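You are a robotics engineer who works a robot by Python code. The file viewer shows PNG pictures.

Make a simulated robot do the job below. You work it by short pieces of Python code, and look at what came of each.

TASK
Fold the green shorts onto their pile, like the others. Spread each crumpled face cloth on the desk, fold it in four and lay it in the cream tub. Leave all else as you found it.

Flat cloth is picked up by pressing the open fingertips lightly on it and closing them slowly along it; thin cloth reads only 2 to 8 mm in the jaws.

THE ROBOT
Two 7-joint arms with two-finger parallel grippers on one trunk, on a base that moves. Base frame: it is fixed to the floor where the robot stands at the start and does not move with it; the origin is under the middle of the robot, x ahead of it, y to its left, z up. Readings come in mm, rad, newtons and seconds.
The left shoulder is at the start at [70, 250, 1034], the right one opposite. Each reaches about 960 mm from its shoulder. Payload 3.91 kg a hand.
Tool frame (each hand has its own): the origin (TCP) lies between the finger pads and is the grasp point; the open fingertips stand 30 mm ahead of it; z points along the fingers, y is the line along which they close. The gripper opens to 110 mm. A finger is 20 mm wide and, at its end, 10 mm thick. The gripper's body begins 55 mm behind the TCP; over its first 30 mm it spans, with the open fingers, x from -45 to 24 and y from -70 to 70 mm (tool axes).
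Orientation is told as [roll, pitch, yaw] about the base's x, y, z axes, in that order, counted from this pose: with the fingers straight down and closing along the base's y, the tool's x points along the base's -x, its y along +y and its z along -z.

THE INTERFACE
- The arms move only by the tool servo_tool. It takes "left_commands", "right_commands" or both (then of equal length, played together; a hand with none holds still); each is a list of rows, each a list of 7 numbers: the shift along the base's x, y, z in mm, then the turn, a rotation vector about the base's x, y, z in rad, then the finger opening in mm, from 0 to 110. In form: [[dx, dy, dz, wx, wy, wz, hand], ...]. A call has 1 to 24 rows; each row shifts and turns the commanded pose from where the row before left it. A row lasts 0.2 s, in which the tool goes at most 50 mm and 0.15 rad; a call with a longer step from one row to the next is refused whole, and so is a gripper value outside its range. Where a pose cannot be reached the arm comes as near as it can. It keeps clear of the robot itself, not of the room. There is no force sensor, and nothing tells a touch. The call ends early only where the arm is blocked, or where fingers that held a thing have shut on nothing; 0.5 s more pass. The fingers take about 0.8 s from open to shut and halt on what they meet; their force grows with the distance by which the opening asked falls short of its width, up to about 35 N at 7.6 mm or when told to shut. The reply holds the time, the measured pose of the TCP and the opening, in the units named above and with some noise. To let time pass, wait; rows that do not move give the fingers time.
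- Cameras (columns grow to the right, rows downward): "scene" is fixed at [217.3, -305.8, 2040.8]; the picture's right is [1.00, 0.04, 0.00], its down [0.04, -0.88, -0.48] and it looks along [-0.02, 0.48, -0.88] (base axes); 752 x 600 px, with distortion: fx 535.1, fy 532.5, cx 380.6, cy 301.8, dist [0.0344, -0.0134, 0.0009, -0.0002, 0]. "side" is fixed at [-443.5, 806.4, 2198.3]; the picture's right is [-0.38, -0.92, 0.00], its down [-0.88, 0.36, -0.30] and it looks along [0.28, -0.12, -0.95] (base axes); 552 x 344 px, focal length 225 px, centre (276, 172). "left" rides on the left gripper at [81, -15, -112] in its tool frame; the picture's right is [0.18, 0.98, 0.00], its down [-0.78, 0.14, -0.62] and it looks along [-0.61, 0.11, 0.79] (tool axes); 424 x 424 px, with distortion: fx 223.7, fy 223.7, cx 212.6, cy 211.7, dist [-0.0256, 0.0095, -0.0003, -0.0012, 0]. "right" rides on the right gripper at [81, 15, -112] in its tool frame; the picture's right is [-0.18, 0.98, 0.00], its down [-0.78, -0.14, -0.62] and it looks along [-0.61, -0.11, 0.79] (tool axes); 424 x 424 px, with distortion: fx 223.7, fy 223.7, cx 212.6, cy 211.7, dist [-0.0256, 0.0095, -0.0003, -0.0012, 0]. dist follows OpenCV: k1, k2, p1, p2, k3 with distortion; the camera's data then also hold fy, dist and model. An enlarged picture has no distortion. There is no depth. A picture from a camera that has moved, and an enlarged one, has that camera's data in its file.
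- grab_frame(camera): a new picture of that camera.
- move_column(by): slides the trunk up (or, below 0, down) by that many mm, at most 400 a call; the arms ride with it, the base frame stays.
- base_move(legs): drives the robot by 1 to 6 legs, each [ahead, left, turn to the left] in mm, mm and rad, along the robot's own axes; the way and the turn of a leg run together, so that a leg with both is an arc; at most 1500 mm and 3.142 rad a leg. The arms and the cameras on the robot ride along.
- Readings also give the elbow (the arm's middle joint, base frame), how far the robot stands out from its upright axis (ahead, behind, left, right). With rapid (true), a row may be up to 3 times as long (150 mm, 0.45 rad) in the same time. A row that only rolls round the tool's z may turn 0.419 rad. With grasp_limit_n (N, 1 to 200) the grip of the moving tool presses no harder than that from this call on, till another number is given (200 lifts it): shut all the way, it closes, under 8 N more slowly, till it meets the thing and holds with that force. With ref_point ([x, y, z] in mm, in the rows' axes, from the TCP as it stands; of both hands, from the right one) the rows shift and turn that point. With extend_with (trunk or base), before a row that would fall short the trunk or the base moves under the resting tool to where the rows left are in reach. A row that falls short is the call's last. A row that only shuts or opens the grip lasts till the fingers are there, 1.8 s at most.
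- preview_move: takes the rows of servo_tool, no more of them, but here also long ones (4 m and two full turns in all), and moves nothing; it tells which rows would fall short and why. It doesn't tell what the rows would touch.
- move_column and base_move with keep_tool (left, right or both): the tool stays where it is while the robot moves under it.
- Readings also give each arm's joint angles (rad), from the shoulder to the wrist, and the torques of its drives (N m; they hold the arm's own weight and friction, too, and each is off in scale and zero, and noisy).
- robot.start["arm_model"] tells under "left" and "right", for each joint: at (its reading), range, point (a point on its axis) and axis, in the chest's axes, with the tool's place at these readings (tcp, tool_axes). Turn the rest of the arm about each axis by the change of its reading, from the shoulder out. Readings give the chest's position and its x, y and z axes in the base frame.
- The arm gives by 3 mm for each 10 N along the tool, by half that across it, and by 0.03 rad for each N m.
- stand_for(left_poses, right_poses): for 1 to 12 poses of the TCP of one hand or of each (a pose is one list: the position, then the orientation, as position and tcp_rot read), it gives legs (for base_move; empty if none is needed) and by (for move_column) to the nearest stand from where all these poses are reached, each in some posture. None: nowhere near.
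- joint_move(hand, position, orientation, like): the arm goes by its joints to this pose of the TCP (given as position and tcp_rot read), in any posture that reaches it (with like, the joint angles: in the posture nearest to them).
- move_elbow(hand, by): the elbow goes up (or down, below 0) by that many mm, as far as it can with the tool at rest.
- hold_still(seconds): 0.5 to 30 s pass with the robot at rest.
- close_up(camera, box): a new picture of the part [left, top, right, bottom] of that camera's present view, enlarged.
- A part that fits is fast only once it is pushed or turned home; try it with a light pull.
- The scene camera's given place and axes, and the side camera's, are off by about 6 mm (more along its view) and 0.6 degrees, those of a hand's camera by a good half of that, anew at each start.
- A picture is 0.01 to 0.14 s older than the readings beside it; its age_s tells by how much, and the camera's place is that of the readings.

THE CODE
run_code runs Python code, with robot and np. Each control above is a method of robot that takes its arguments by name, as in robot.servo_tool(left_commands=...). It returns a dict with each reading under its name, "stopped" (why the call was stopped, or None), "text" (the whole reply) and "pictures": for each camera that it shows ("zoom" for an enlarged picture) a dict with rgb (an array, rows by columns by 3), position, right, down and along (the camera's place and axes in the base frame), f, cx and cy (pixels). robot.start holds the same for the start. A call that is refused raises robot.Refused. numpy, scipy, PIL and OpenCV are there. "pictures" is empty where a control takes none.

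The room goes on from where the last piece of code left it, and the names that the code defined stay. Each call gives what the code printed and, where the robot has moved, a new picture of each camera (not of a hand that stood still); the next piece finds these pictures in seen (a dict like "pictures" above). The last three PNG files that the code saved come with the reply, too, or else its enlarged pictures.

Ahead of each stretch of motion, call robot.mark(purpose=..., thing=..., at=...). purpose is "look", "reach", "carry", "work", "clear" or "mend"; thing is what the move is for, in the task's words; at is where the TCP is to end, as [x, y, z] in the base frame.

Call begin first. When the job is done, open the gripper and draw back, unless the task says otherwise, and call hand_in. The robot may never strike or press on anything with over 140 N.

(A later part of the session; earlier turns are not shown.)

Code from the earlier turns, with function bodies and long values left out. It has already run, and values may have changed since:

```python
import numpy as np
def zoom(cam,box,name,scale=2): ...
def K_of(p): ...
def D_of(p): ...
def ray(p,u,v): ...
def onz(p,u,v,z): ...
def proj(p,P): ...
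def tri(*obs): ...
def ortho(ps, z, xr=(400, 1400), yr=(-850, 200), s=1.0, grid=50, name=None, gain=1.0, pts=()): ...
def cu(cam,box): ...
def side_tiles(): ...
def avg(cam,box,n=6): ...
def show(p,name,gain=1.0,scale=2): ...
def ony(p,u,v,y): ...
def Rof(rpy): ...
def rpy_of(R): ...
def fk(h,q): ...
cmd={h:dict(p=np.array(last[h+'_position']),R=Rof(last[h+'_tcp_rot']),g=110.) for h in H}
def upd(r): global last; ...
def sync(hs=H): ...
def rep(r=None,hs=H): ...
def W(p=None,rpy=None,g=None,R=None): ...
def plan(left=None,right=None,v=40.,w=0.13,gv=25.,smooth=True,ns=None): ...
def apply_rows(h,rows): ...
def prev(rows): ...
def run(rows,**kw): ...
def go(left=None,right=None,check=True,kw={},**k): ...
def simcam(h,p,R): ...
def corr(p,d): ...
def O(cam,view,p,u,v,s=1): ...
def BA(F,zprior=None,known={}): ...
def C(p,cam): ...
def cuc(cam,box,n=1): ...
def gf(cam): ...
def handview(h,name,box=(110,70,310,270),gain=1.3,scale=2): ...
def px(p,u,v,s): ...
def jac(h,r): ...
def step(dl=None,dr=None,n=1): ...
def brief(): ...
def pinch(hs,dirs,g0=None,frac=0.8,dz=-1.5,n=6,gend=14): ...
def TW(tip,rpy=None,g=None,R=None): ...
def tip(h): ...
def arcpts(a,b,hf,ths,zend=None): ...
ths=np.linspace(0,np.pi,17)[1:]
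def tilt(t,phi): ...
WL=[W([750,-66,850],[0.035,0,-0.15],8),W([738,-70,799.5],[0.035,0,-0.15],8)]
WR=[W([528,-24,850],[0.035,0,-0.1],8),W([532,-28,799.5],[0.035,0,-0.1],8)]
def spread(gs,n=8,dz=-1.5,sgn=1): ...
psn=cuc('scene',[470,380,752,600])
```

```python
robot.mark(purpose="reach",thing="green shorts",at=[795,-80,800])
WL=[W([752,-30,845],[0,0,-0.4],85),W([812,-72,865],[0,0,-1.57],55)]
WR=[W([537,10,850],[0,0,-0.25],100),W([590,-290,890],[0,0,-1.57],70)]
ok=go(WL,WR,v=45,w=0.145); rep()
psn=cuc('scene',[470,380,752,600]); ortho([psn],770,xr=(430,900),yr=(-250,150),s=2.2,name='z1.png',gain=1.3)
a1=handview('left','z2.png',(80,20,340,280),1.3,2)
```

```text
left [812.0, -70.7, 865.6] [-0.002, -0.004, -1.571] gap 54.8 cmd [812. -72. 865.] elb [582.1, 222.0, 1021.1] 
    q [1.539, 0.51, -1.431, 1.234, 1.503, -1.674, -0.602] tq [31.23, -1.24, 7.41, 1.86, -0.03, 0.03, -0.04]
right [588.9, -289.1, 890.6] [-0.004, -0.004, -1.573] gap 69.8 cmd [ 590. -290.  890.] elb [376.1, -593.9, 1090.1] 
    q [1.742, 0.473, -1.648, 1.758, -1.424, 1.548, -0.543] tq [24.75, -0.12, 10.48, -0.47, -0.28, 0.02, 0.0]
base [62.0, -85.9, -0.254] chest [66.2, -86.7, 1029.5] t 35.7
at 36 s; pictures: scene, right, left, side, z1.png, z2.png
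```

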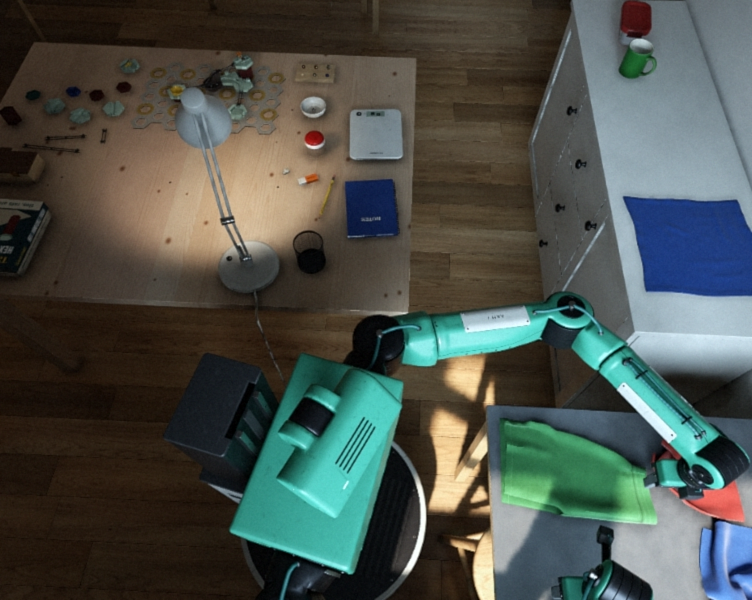

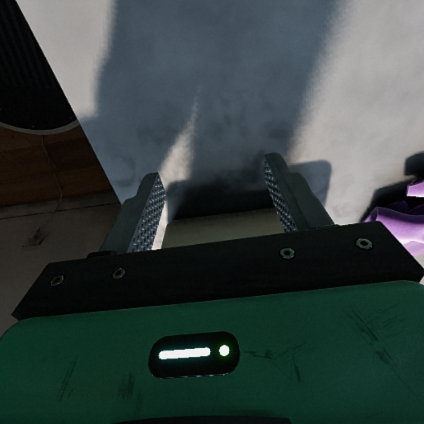

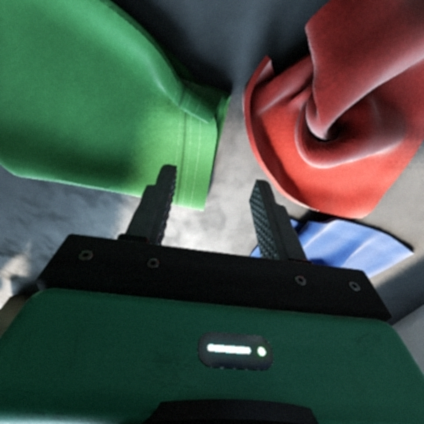

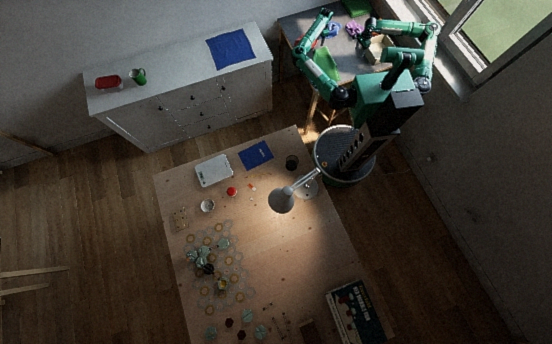

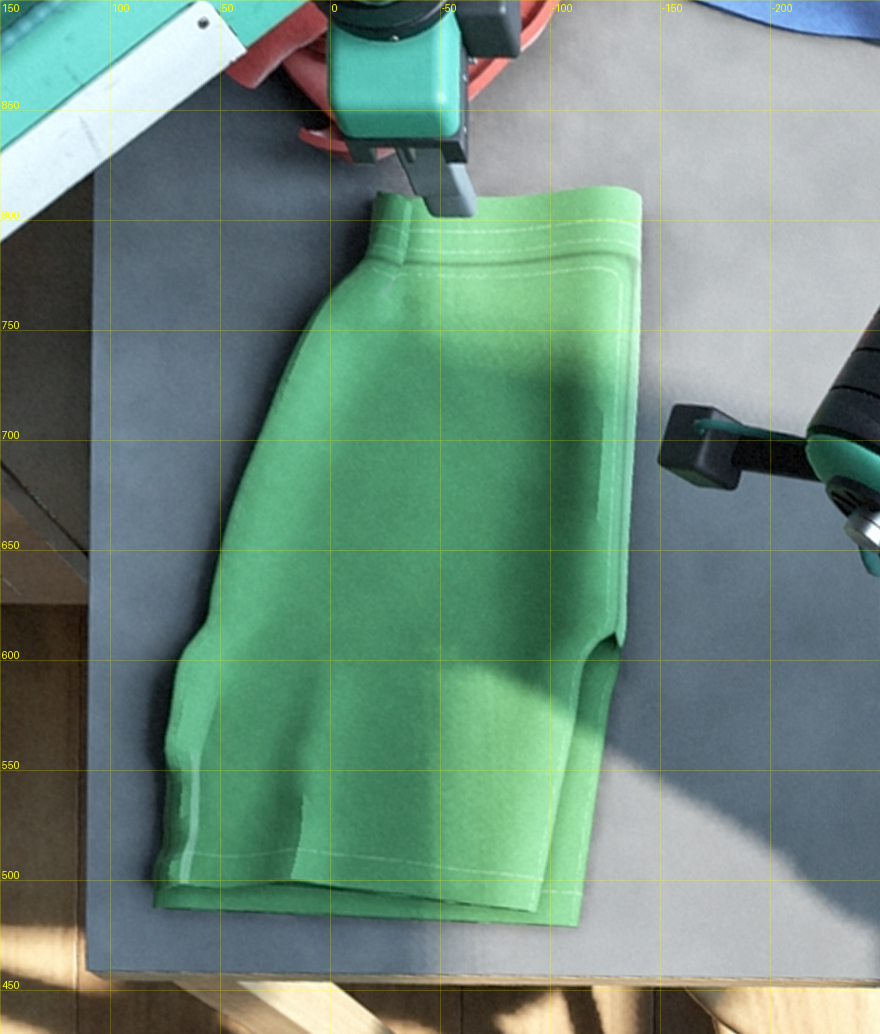

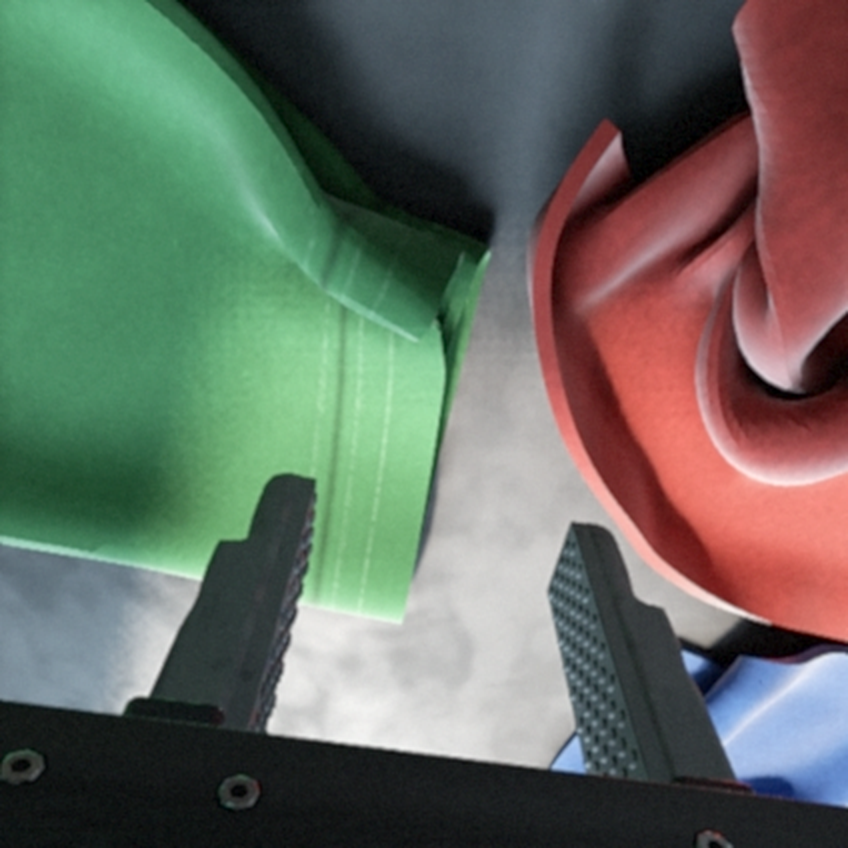

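```python
ok=go([W([797,-81,812],[-0.08,0,-1.61],46),W([795,-81,793.5],[-0.08,0,-1.61],46)],v=[35,12]); brief()
a1=handview('left','z1.png',(110,70,310,270),1.3,2)
```

```text
left [794.9, -80.4, 794.3] dz 0.8 gap 45.8 tq [32.06, -0.81, 7.5, 2.05] | right [588.7, -289.4, 890.5] dz 0.5 gap 69.8 tq [24.76, 0.19, 10.55, -0.82]
at 37 s; pictures: scene, left, side, z1.png
```

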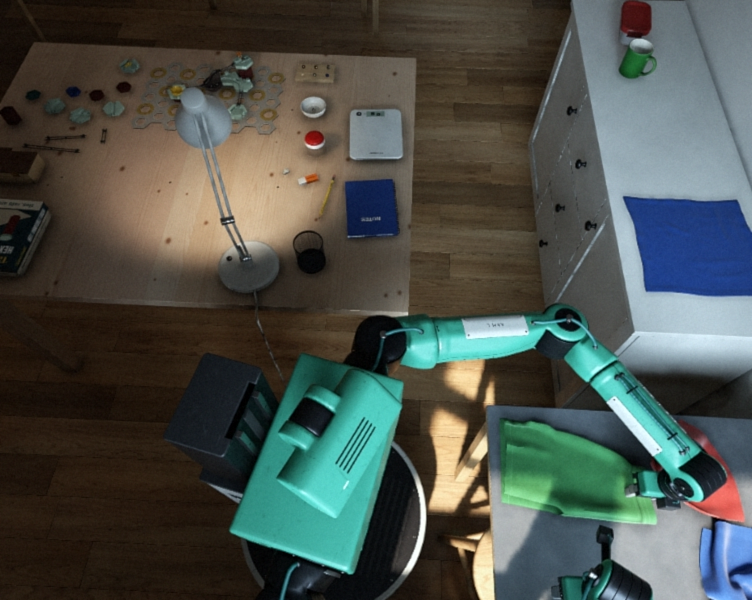

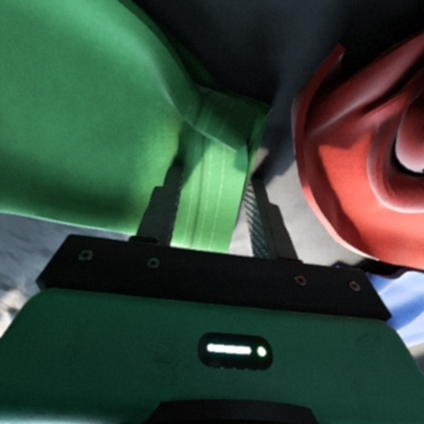

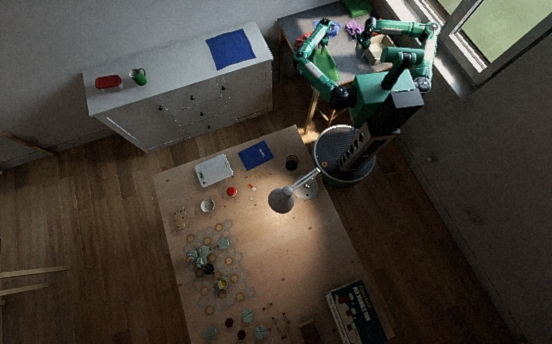

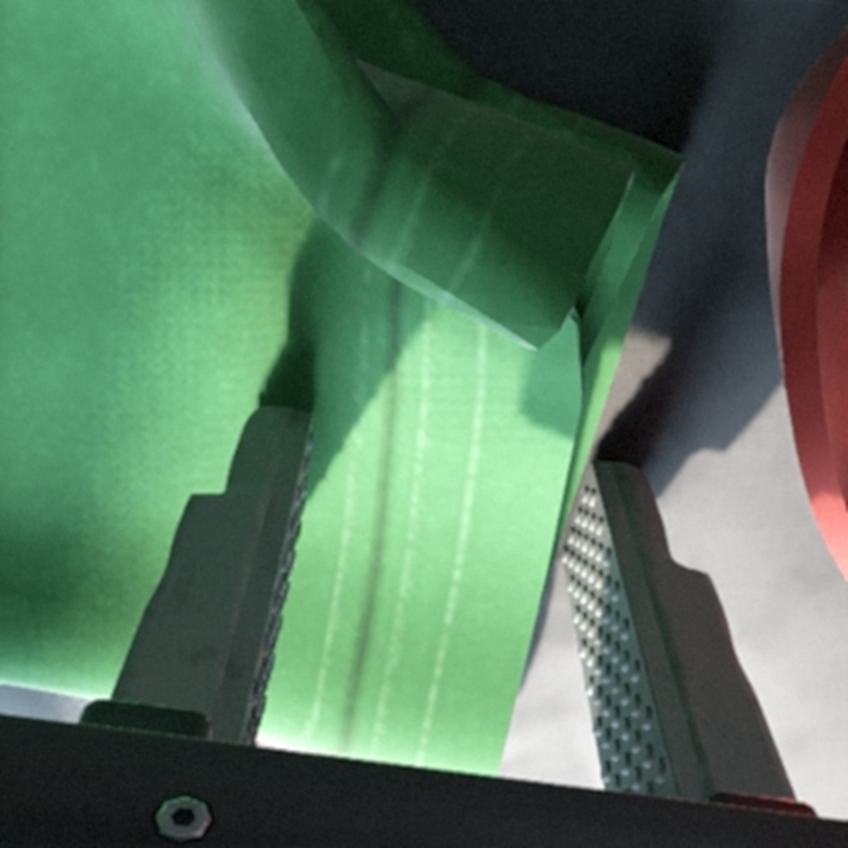

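```python
pinch(['left'],[(-1,0.04)],dz=-1.5,n=5,gend=16); brief()
a1=handview('left','z1.png',(110,70,310,270),1.3,2)
show(cuc('scene',[600,430,720,540]),'z2.png',1.3,1.3)
```

```text
left [782.5, -79.6, 795.6] dz 3.6 gap 3.8 tq [27.57, 0.44, 6.28, 1.9] | right [588.4, -289.4, 890.6] dz 0.6 gap 69.8 tq [24.7, -0.44, 10.57, -0.88]
at 39 s; pictures: scene, left, side, z1.png, z2.png
```

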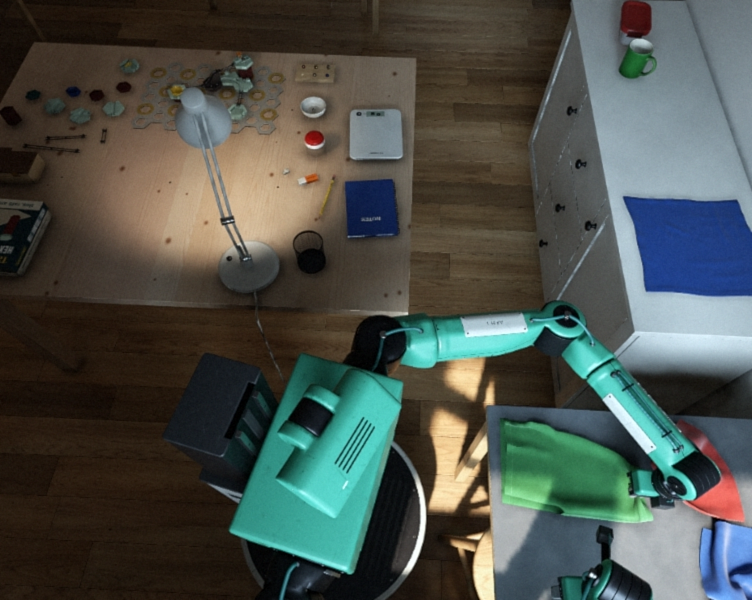

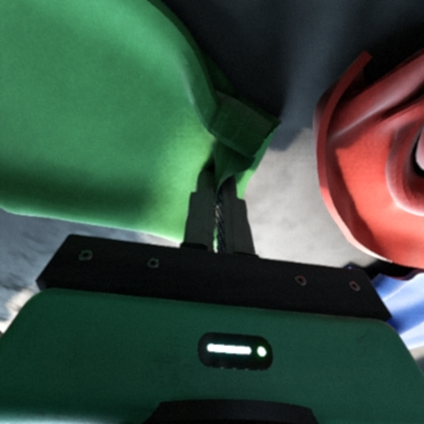

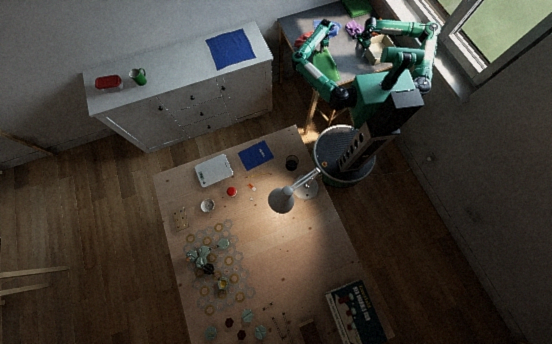

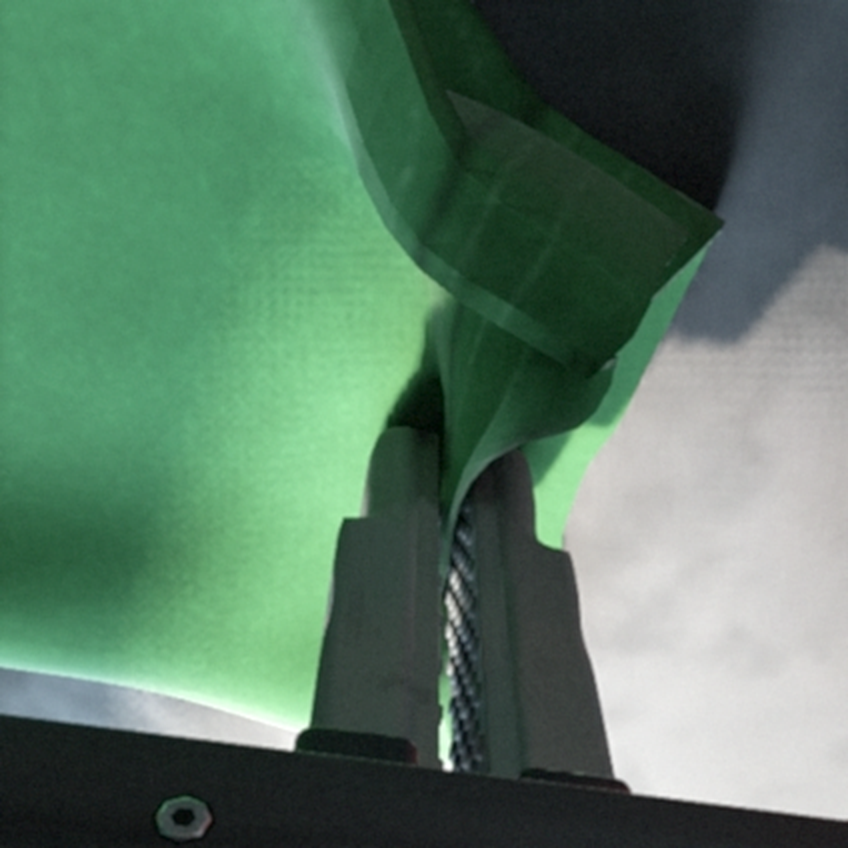

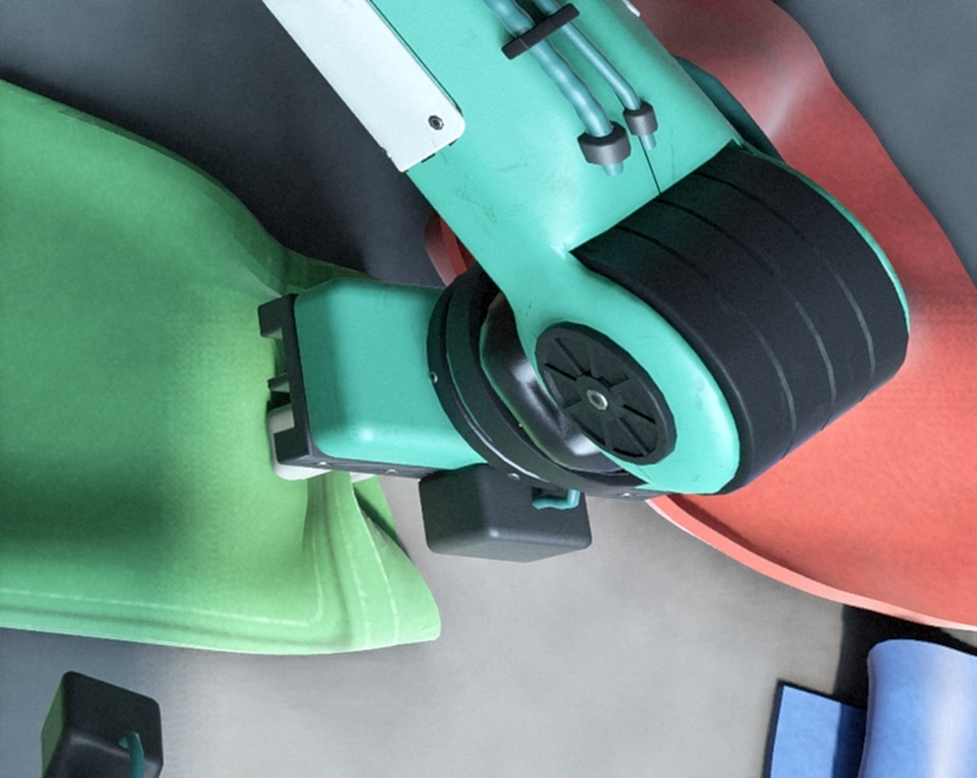

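```python
a=tip('left')+[0,0,4]; b=np.array([484,-67,783.])
WL=[TW(p,[-0.08+0.6*np.clip((t/np.pi-0.2)/0.75,0,1),0,-1.61]) for p,t in zip(arcpts(a,b,0.78,ths),ths)]
print(prev(plan(WL,v=48)))
robot.mark(purpose="work",thing="green shorts",at=WL[-1]['p'].tolist())
ok=go(WL[:8],v=48); brief()
a1=handview('left','z1.png',(60,0,360,300),1.3,2)
show(cuc('scene',[470,380,752,600]),'z2.png',1.3,1.3); show(cuc('side',[290,20,370,80],2),'z3.png',1.5,2)
```

```text
every row is in reach
left [627.6, -72.4, 921.5] dz 1.5 gap 3.6 tq [24.81, -0.97, 7.95, 0.89] | right [588.8, -289.4, 890.6] dz 0.6 gap 69.8 tq [24.4, -0.74, 10.35, -1.09]
at 42 s; pictures: scene, left, side, z1.png, z2.png, z3.png
```

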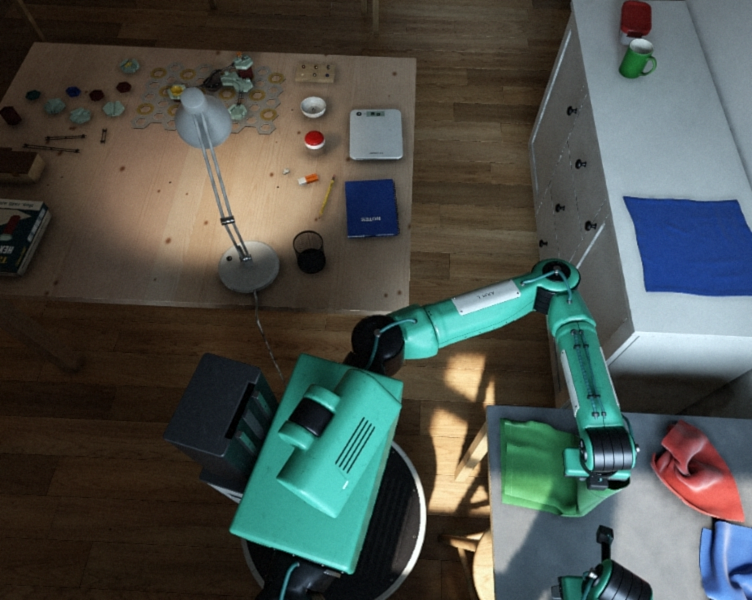

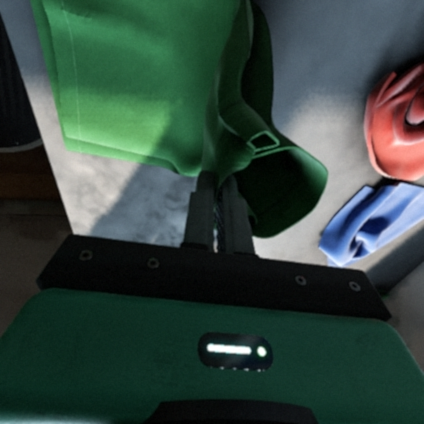

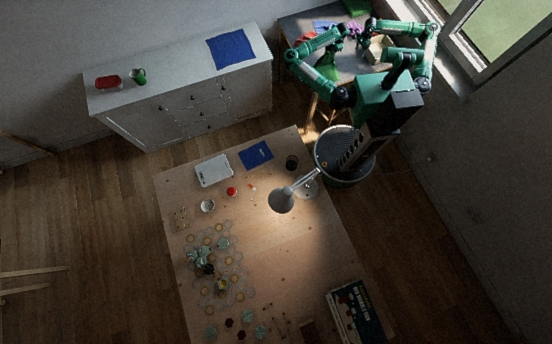

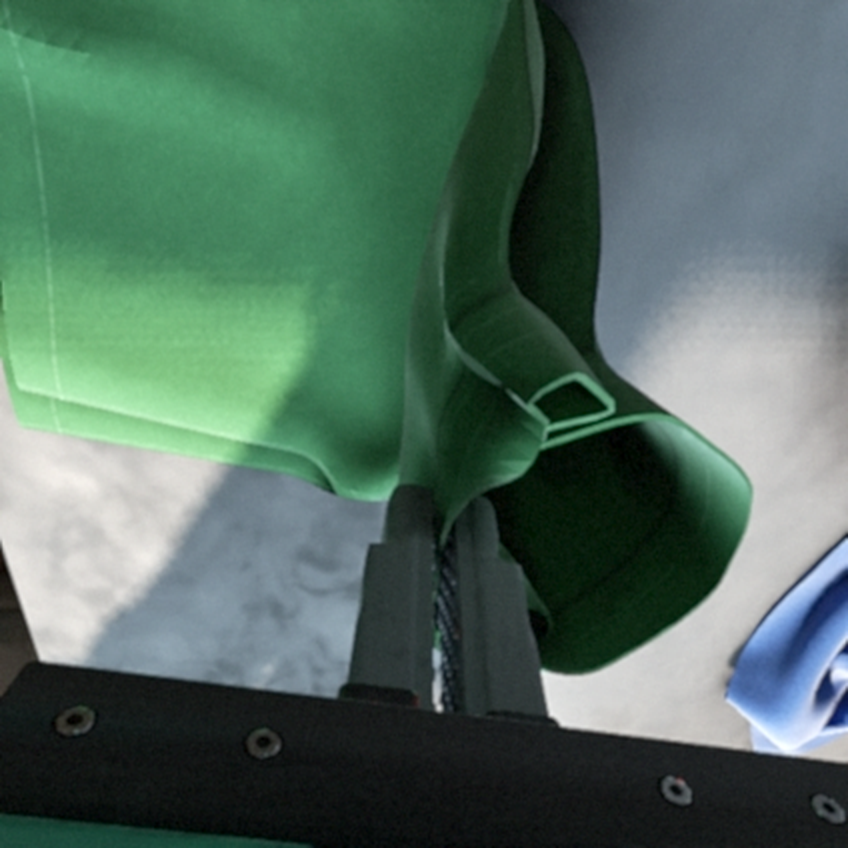

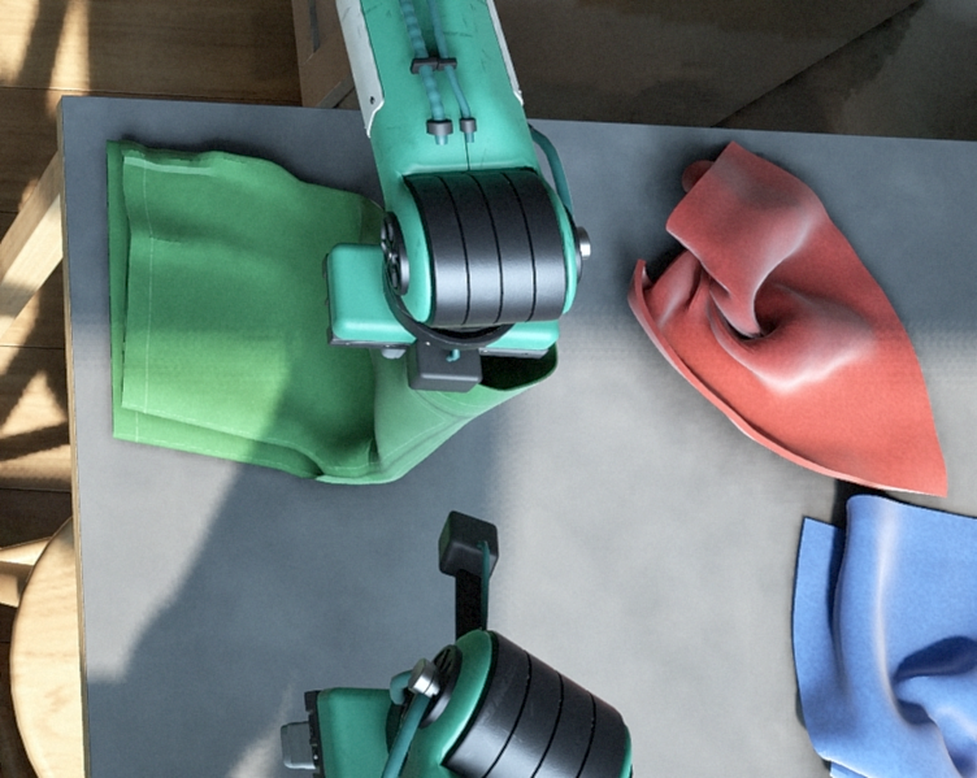

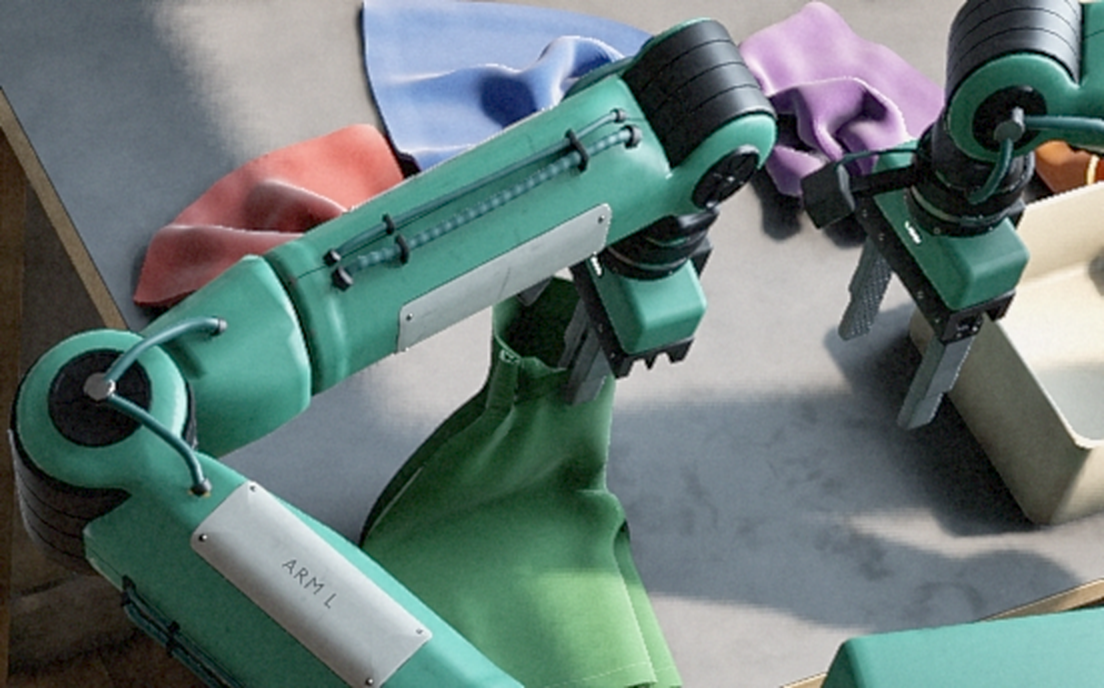

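```python
ok=go(WL[8:],v=48); brief()
a1=handview('left','z1.png',(60,0,400,340),1.3,2)
psn=cuc('scene',[470,380,752,600]); ortho([psn],775,xr=(400,800),yr=(-250,150),s=2.2,name='z2.png',gain=1.3); show(cuc('side',[290,30,370,90],2),'z3.png',1.5,2)
```

```text
left [469.6, -67.0, 810.1] dz 1.1 gap 3.8 tq [20.95, -0.56, 5.55, 2.56] | right [588.5, -289.4, 890.5] dz 0.5 gap 69.8 tq [25.03, 0.37, 10.71, -0.89]
at 45 s; pictures: scene, left, side, z1.png, z2.png, z3.png
```

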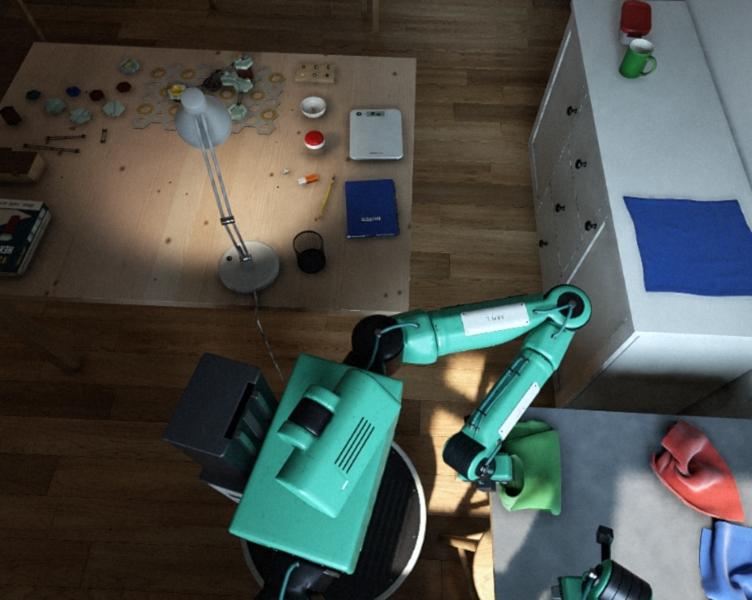

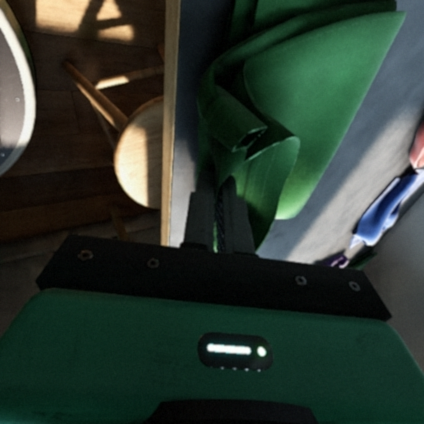

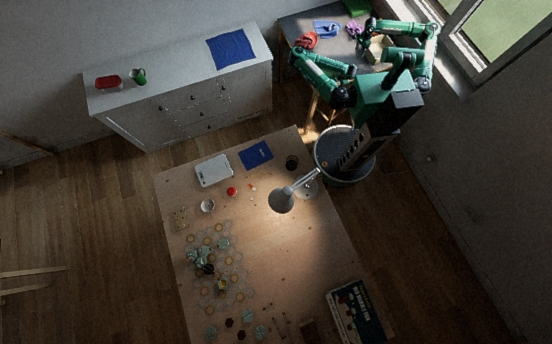

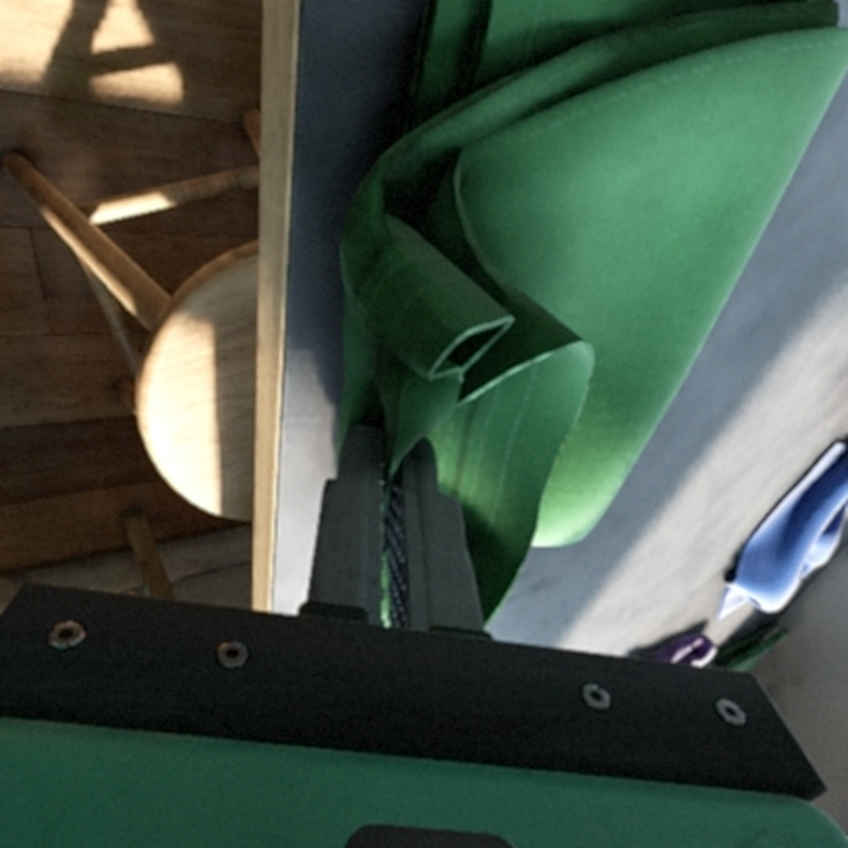

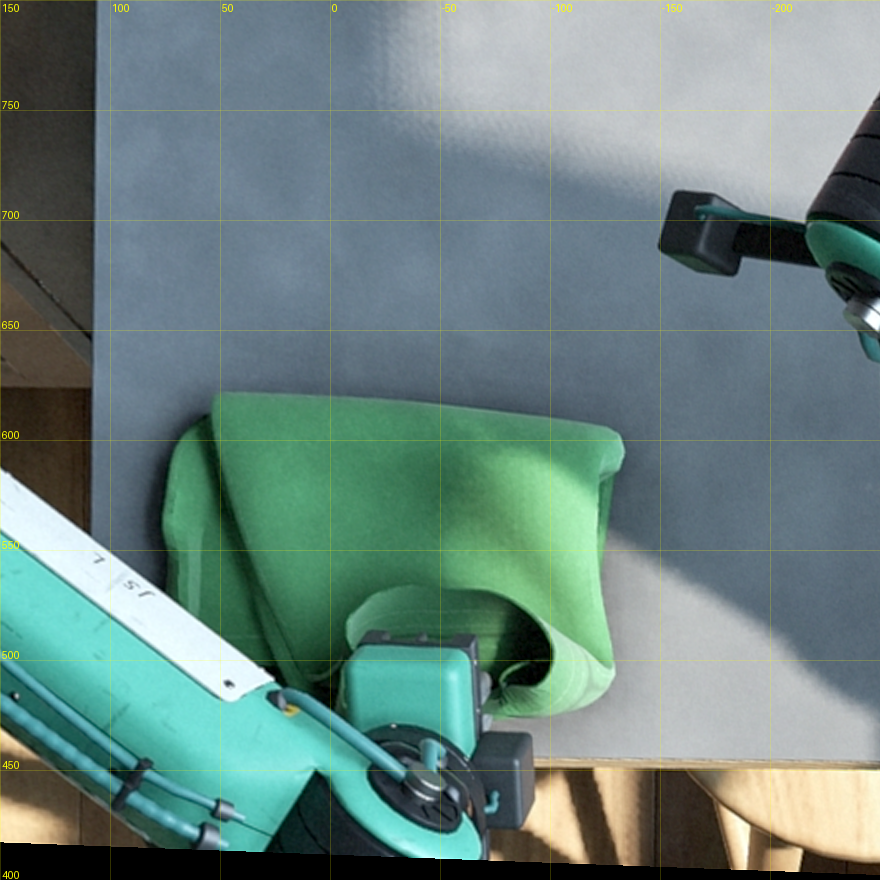

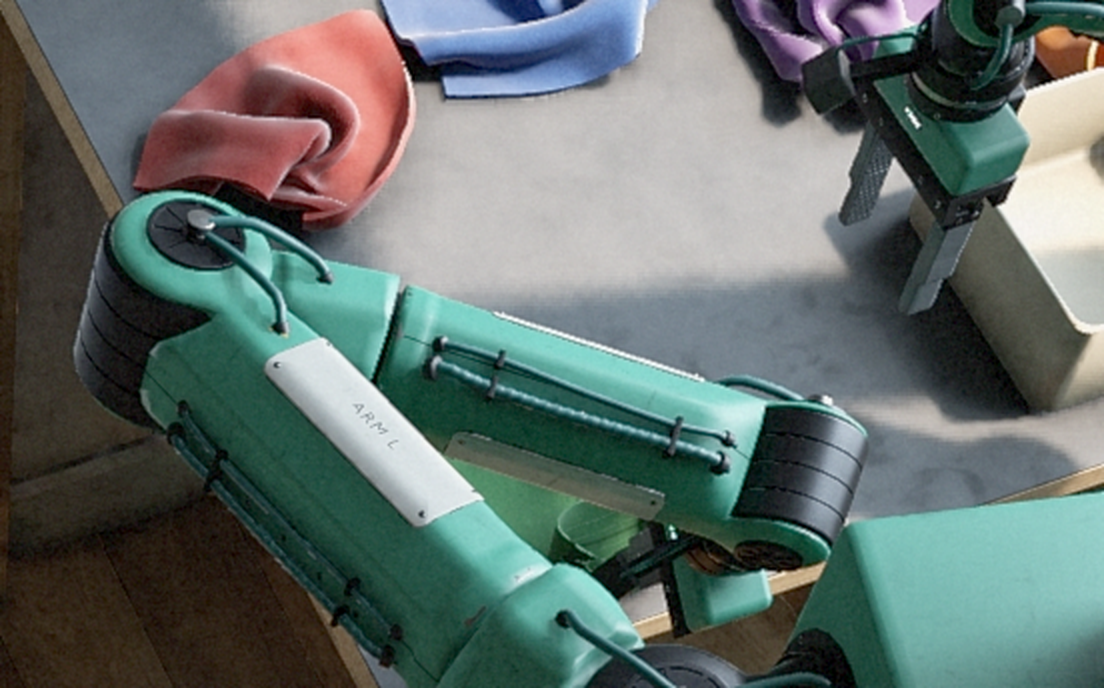

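```python
robot.mark(purpose="work",thing="green shorts",at=[430,-58,797])
W1=[TW([480,-67,788],[0.52,0,-1.61],22),TW([470,-65,845],[0.3,0,-1.35],30),TW([550,-60,845],[0,-0.2,-0.3],55),TW([562,-60,800],[0,-0.3,-0.04],58),TW([556,-60,778],[0,-0.3,-0.04],58)]
W2=[TW([500,-58,777],[0,-0.3,-0.04]),TW([465,-57,773],[0,-0.3,-0.04]),TW([440,-56,769],[0,-0.25,-0.04])]
print(prev(plan(W1+W2)))
ok=go(W1,v=[20,40,40,35,15],w=0.145); brief()
a1=handview('left','z1.png',(60,0,400,340),1.3,2)
psn=cuc('scene',[470,380,752,600]); ortho([psn],775,xr=(400,800),yr=(-250,150),s=2.2,name='z2.png',gain=1.3)
```

```text
left hand would fall short: row 1 (row 1: joint 4 at its end (1 is at the shoulder); short by 7.0 mm and 0.0 rad; the last pose is in reach with the trunk moved by 50.0 mm; with extend_with the robot looks for a place from which the rows are in reach)
NOT RUN: left hand would fall short: row 1 (row 1: joint 4 at its end (1 is at the shoulder); short by 7.0 mm and 0.0 rad; another posture of the arm reaches the last pose; with extend_with the robot looks for a place from which the rows are in reach)
left [469.6, -67.0, 810.1] dz 1.1 gap 3.8 tq [20.95, -0.56, 5.55, 2.56] | right [588.5, -289.4, 890.5] dz 0.5 gap 69.8 tq [25.03, 0.37, 10.71, -0.89]
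at 45 s; pictures: scene, side, z1.png, z2.png
```

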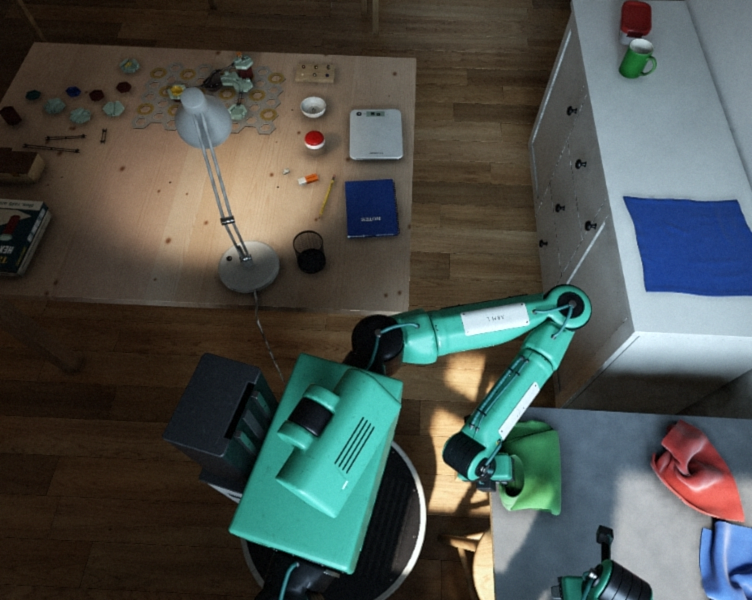

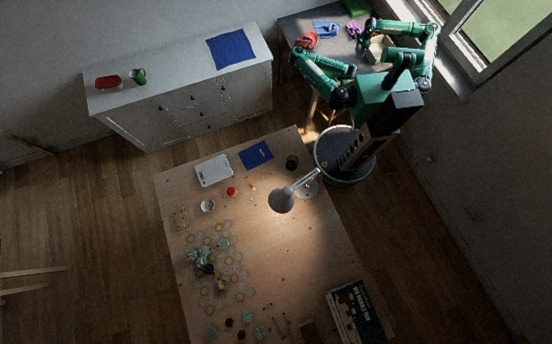

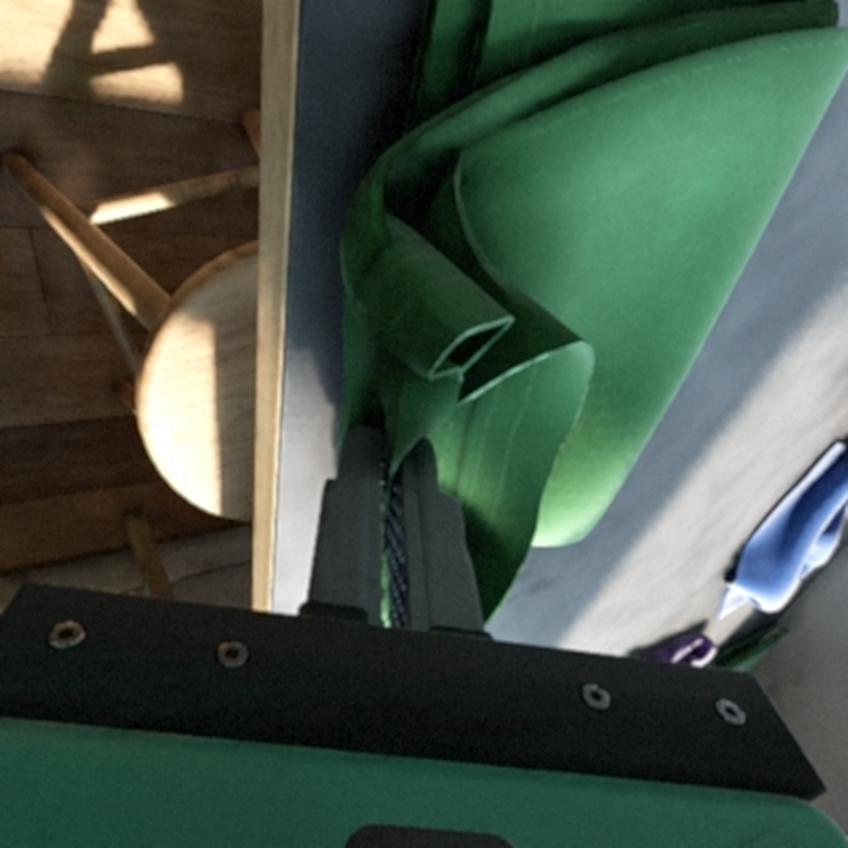

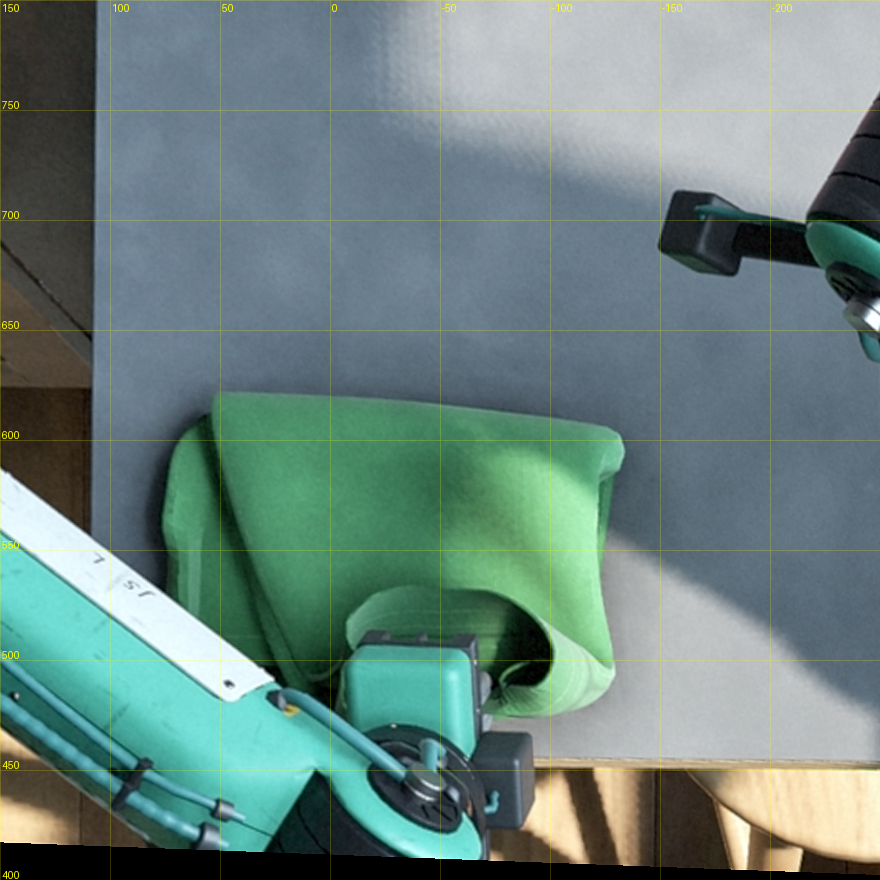

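```python
W1=[TW([484,-67,790],[0.45,0,-1.61],22),TW([478,-65,845],[0.22,0,-1.35],30),TW([550,-60,845],[0,-0.2,-0.3],55),TW([562,-60,800],[0,-0.3,-0.04],58),TW([556,-60,778],[0,-0.3,-0.04],58)]
W2=[TW([500,-58,777],[0,-0.28,-0.04]),TW([465,-58,773],[0,-0.2,-0.04]),TW([440,-58,769],[0,-0.1,-0.04])]
print(prev(plan(W1+W2)))
ok=go(W1,v=[20,40,40,35,15],w=0.145); brief()
a1=handview('left','z1.png',(60,0,400,340),1.3,2)
psn=cuc('scene',[470,380,752,600]); ortho([psn],775,xr=(400,800),yr=(-250,150),s=2.2,name='z2.png',gain=1.3)
```

```text
every row is in reach
left [547.0, -59.1, 806.9] dz 0.2 gap 57.8 tq [21.81, -0.13, 7.31, 1.98] | right [588.7, -289.3, 890.5] dz 0.5 gap 69.8 tq [24.51, -0.15, 10.54, -0.96]
at 48 s; pictures: scene, left, side, z1.png, z2.png
```

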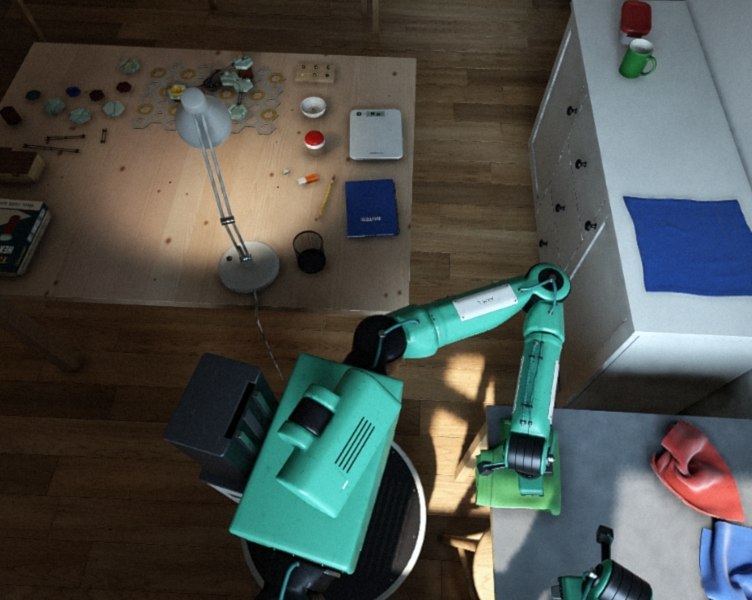

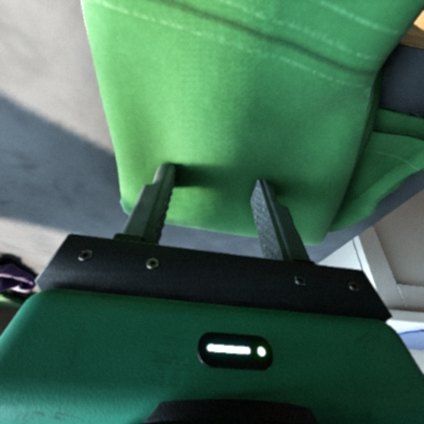

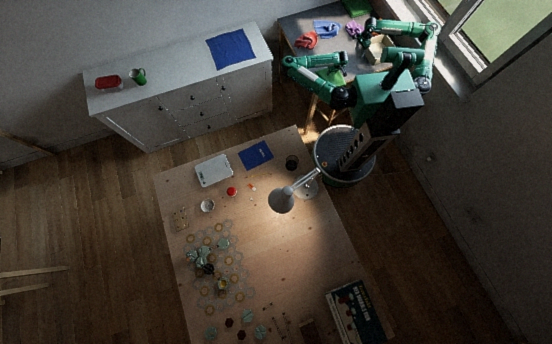

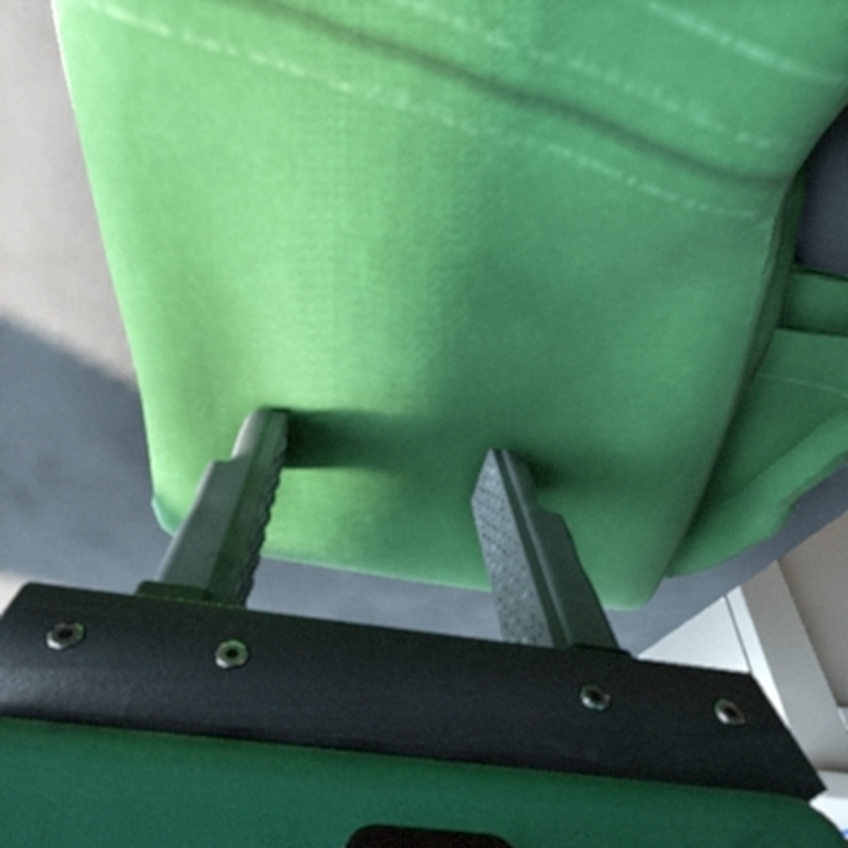

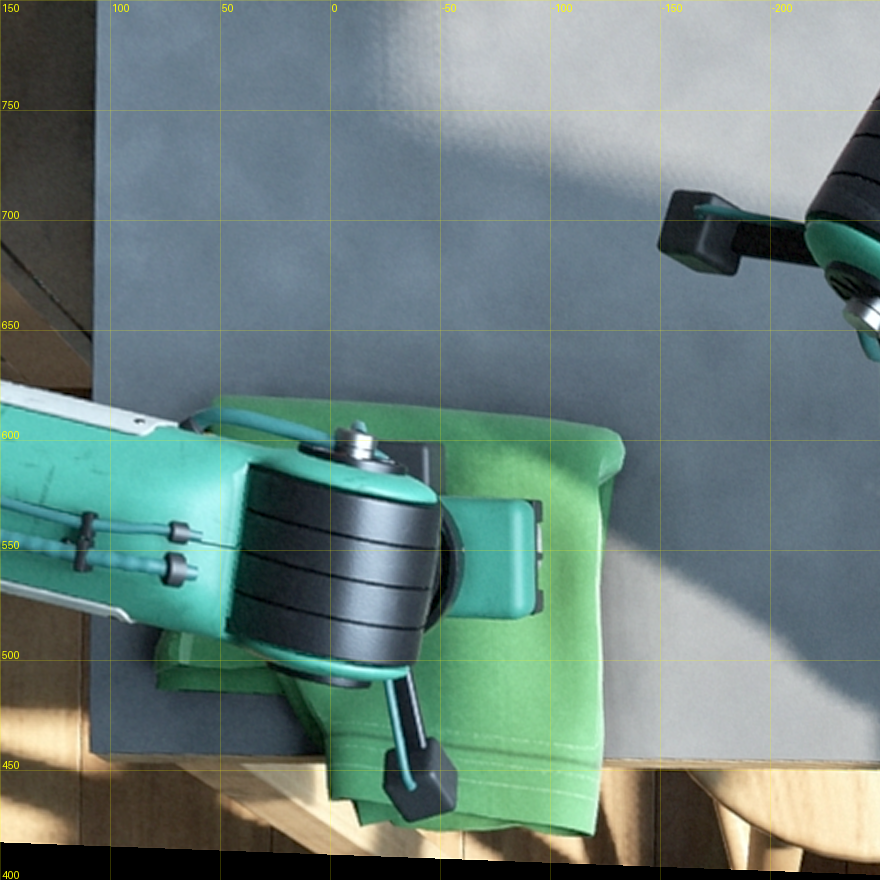

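```python
robot.mark(purpose="reach",thing="green shorts",at=[592,-38,797])
WL=[W([548,-45,860],[0,-0.2,-0.04],58),W([560,235,930],[0,0,0],58)]
WR=[W([596,-275,888],[0,0,-1.58],70),W([612,-60,860],[-0.135,0,-1.63],66)]
ok=go(WL,WR,v=45); rep()
a1=handview('right','z1.png',(60,0,400,340),1.5,2)
psn=cuc('scene',[470,380,752,600]); ortho([psn],775,xr=(400,800),yr=(-250,150),s=2.2,name='z2.png',gain=1.3); show(cuc('side',[290,40,360,90],2),'z3.png',1.5,2)
```

```text
left [559.7, 235.8, 931.3] [-0.004, -0.002, -0.002] gap 57.8 cmd [560. 235. 930.] elb [329.1, 514.9, 1036.0] 
    q [1.578, 1.517, -1.293, 2.194, 1.737, -1.796, 0.944] tq [11.11, -1.81, 6.98, -0.64, -0.27, 0.07, 0.06]
right [610.9, -59.1, 860.3] [-0.136, -0.002, -1.628] gap 66.8 cmd [612. -60. 860.] elb [464.0, -390.9, 1065.1] 
    q [1.66, -0.084, -1.63, 1.321, -1.344, 1.576, -0.363] tq [26.15, 1.39, 10.26, -0.29, -0.11, 0.05, -0.06]
base [61.9, -85.9, -0.254] chest [65.2, -85.0, 1030.4] t 51.6
at 52 s; pictures: scene, right, left, side, z1.png, z2.png, z3.png
```

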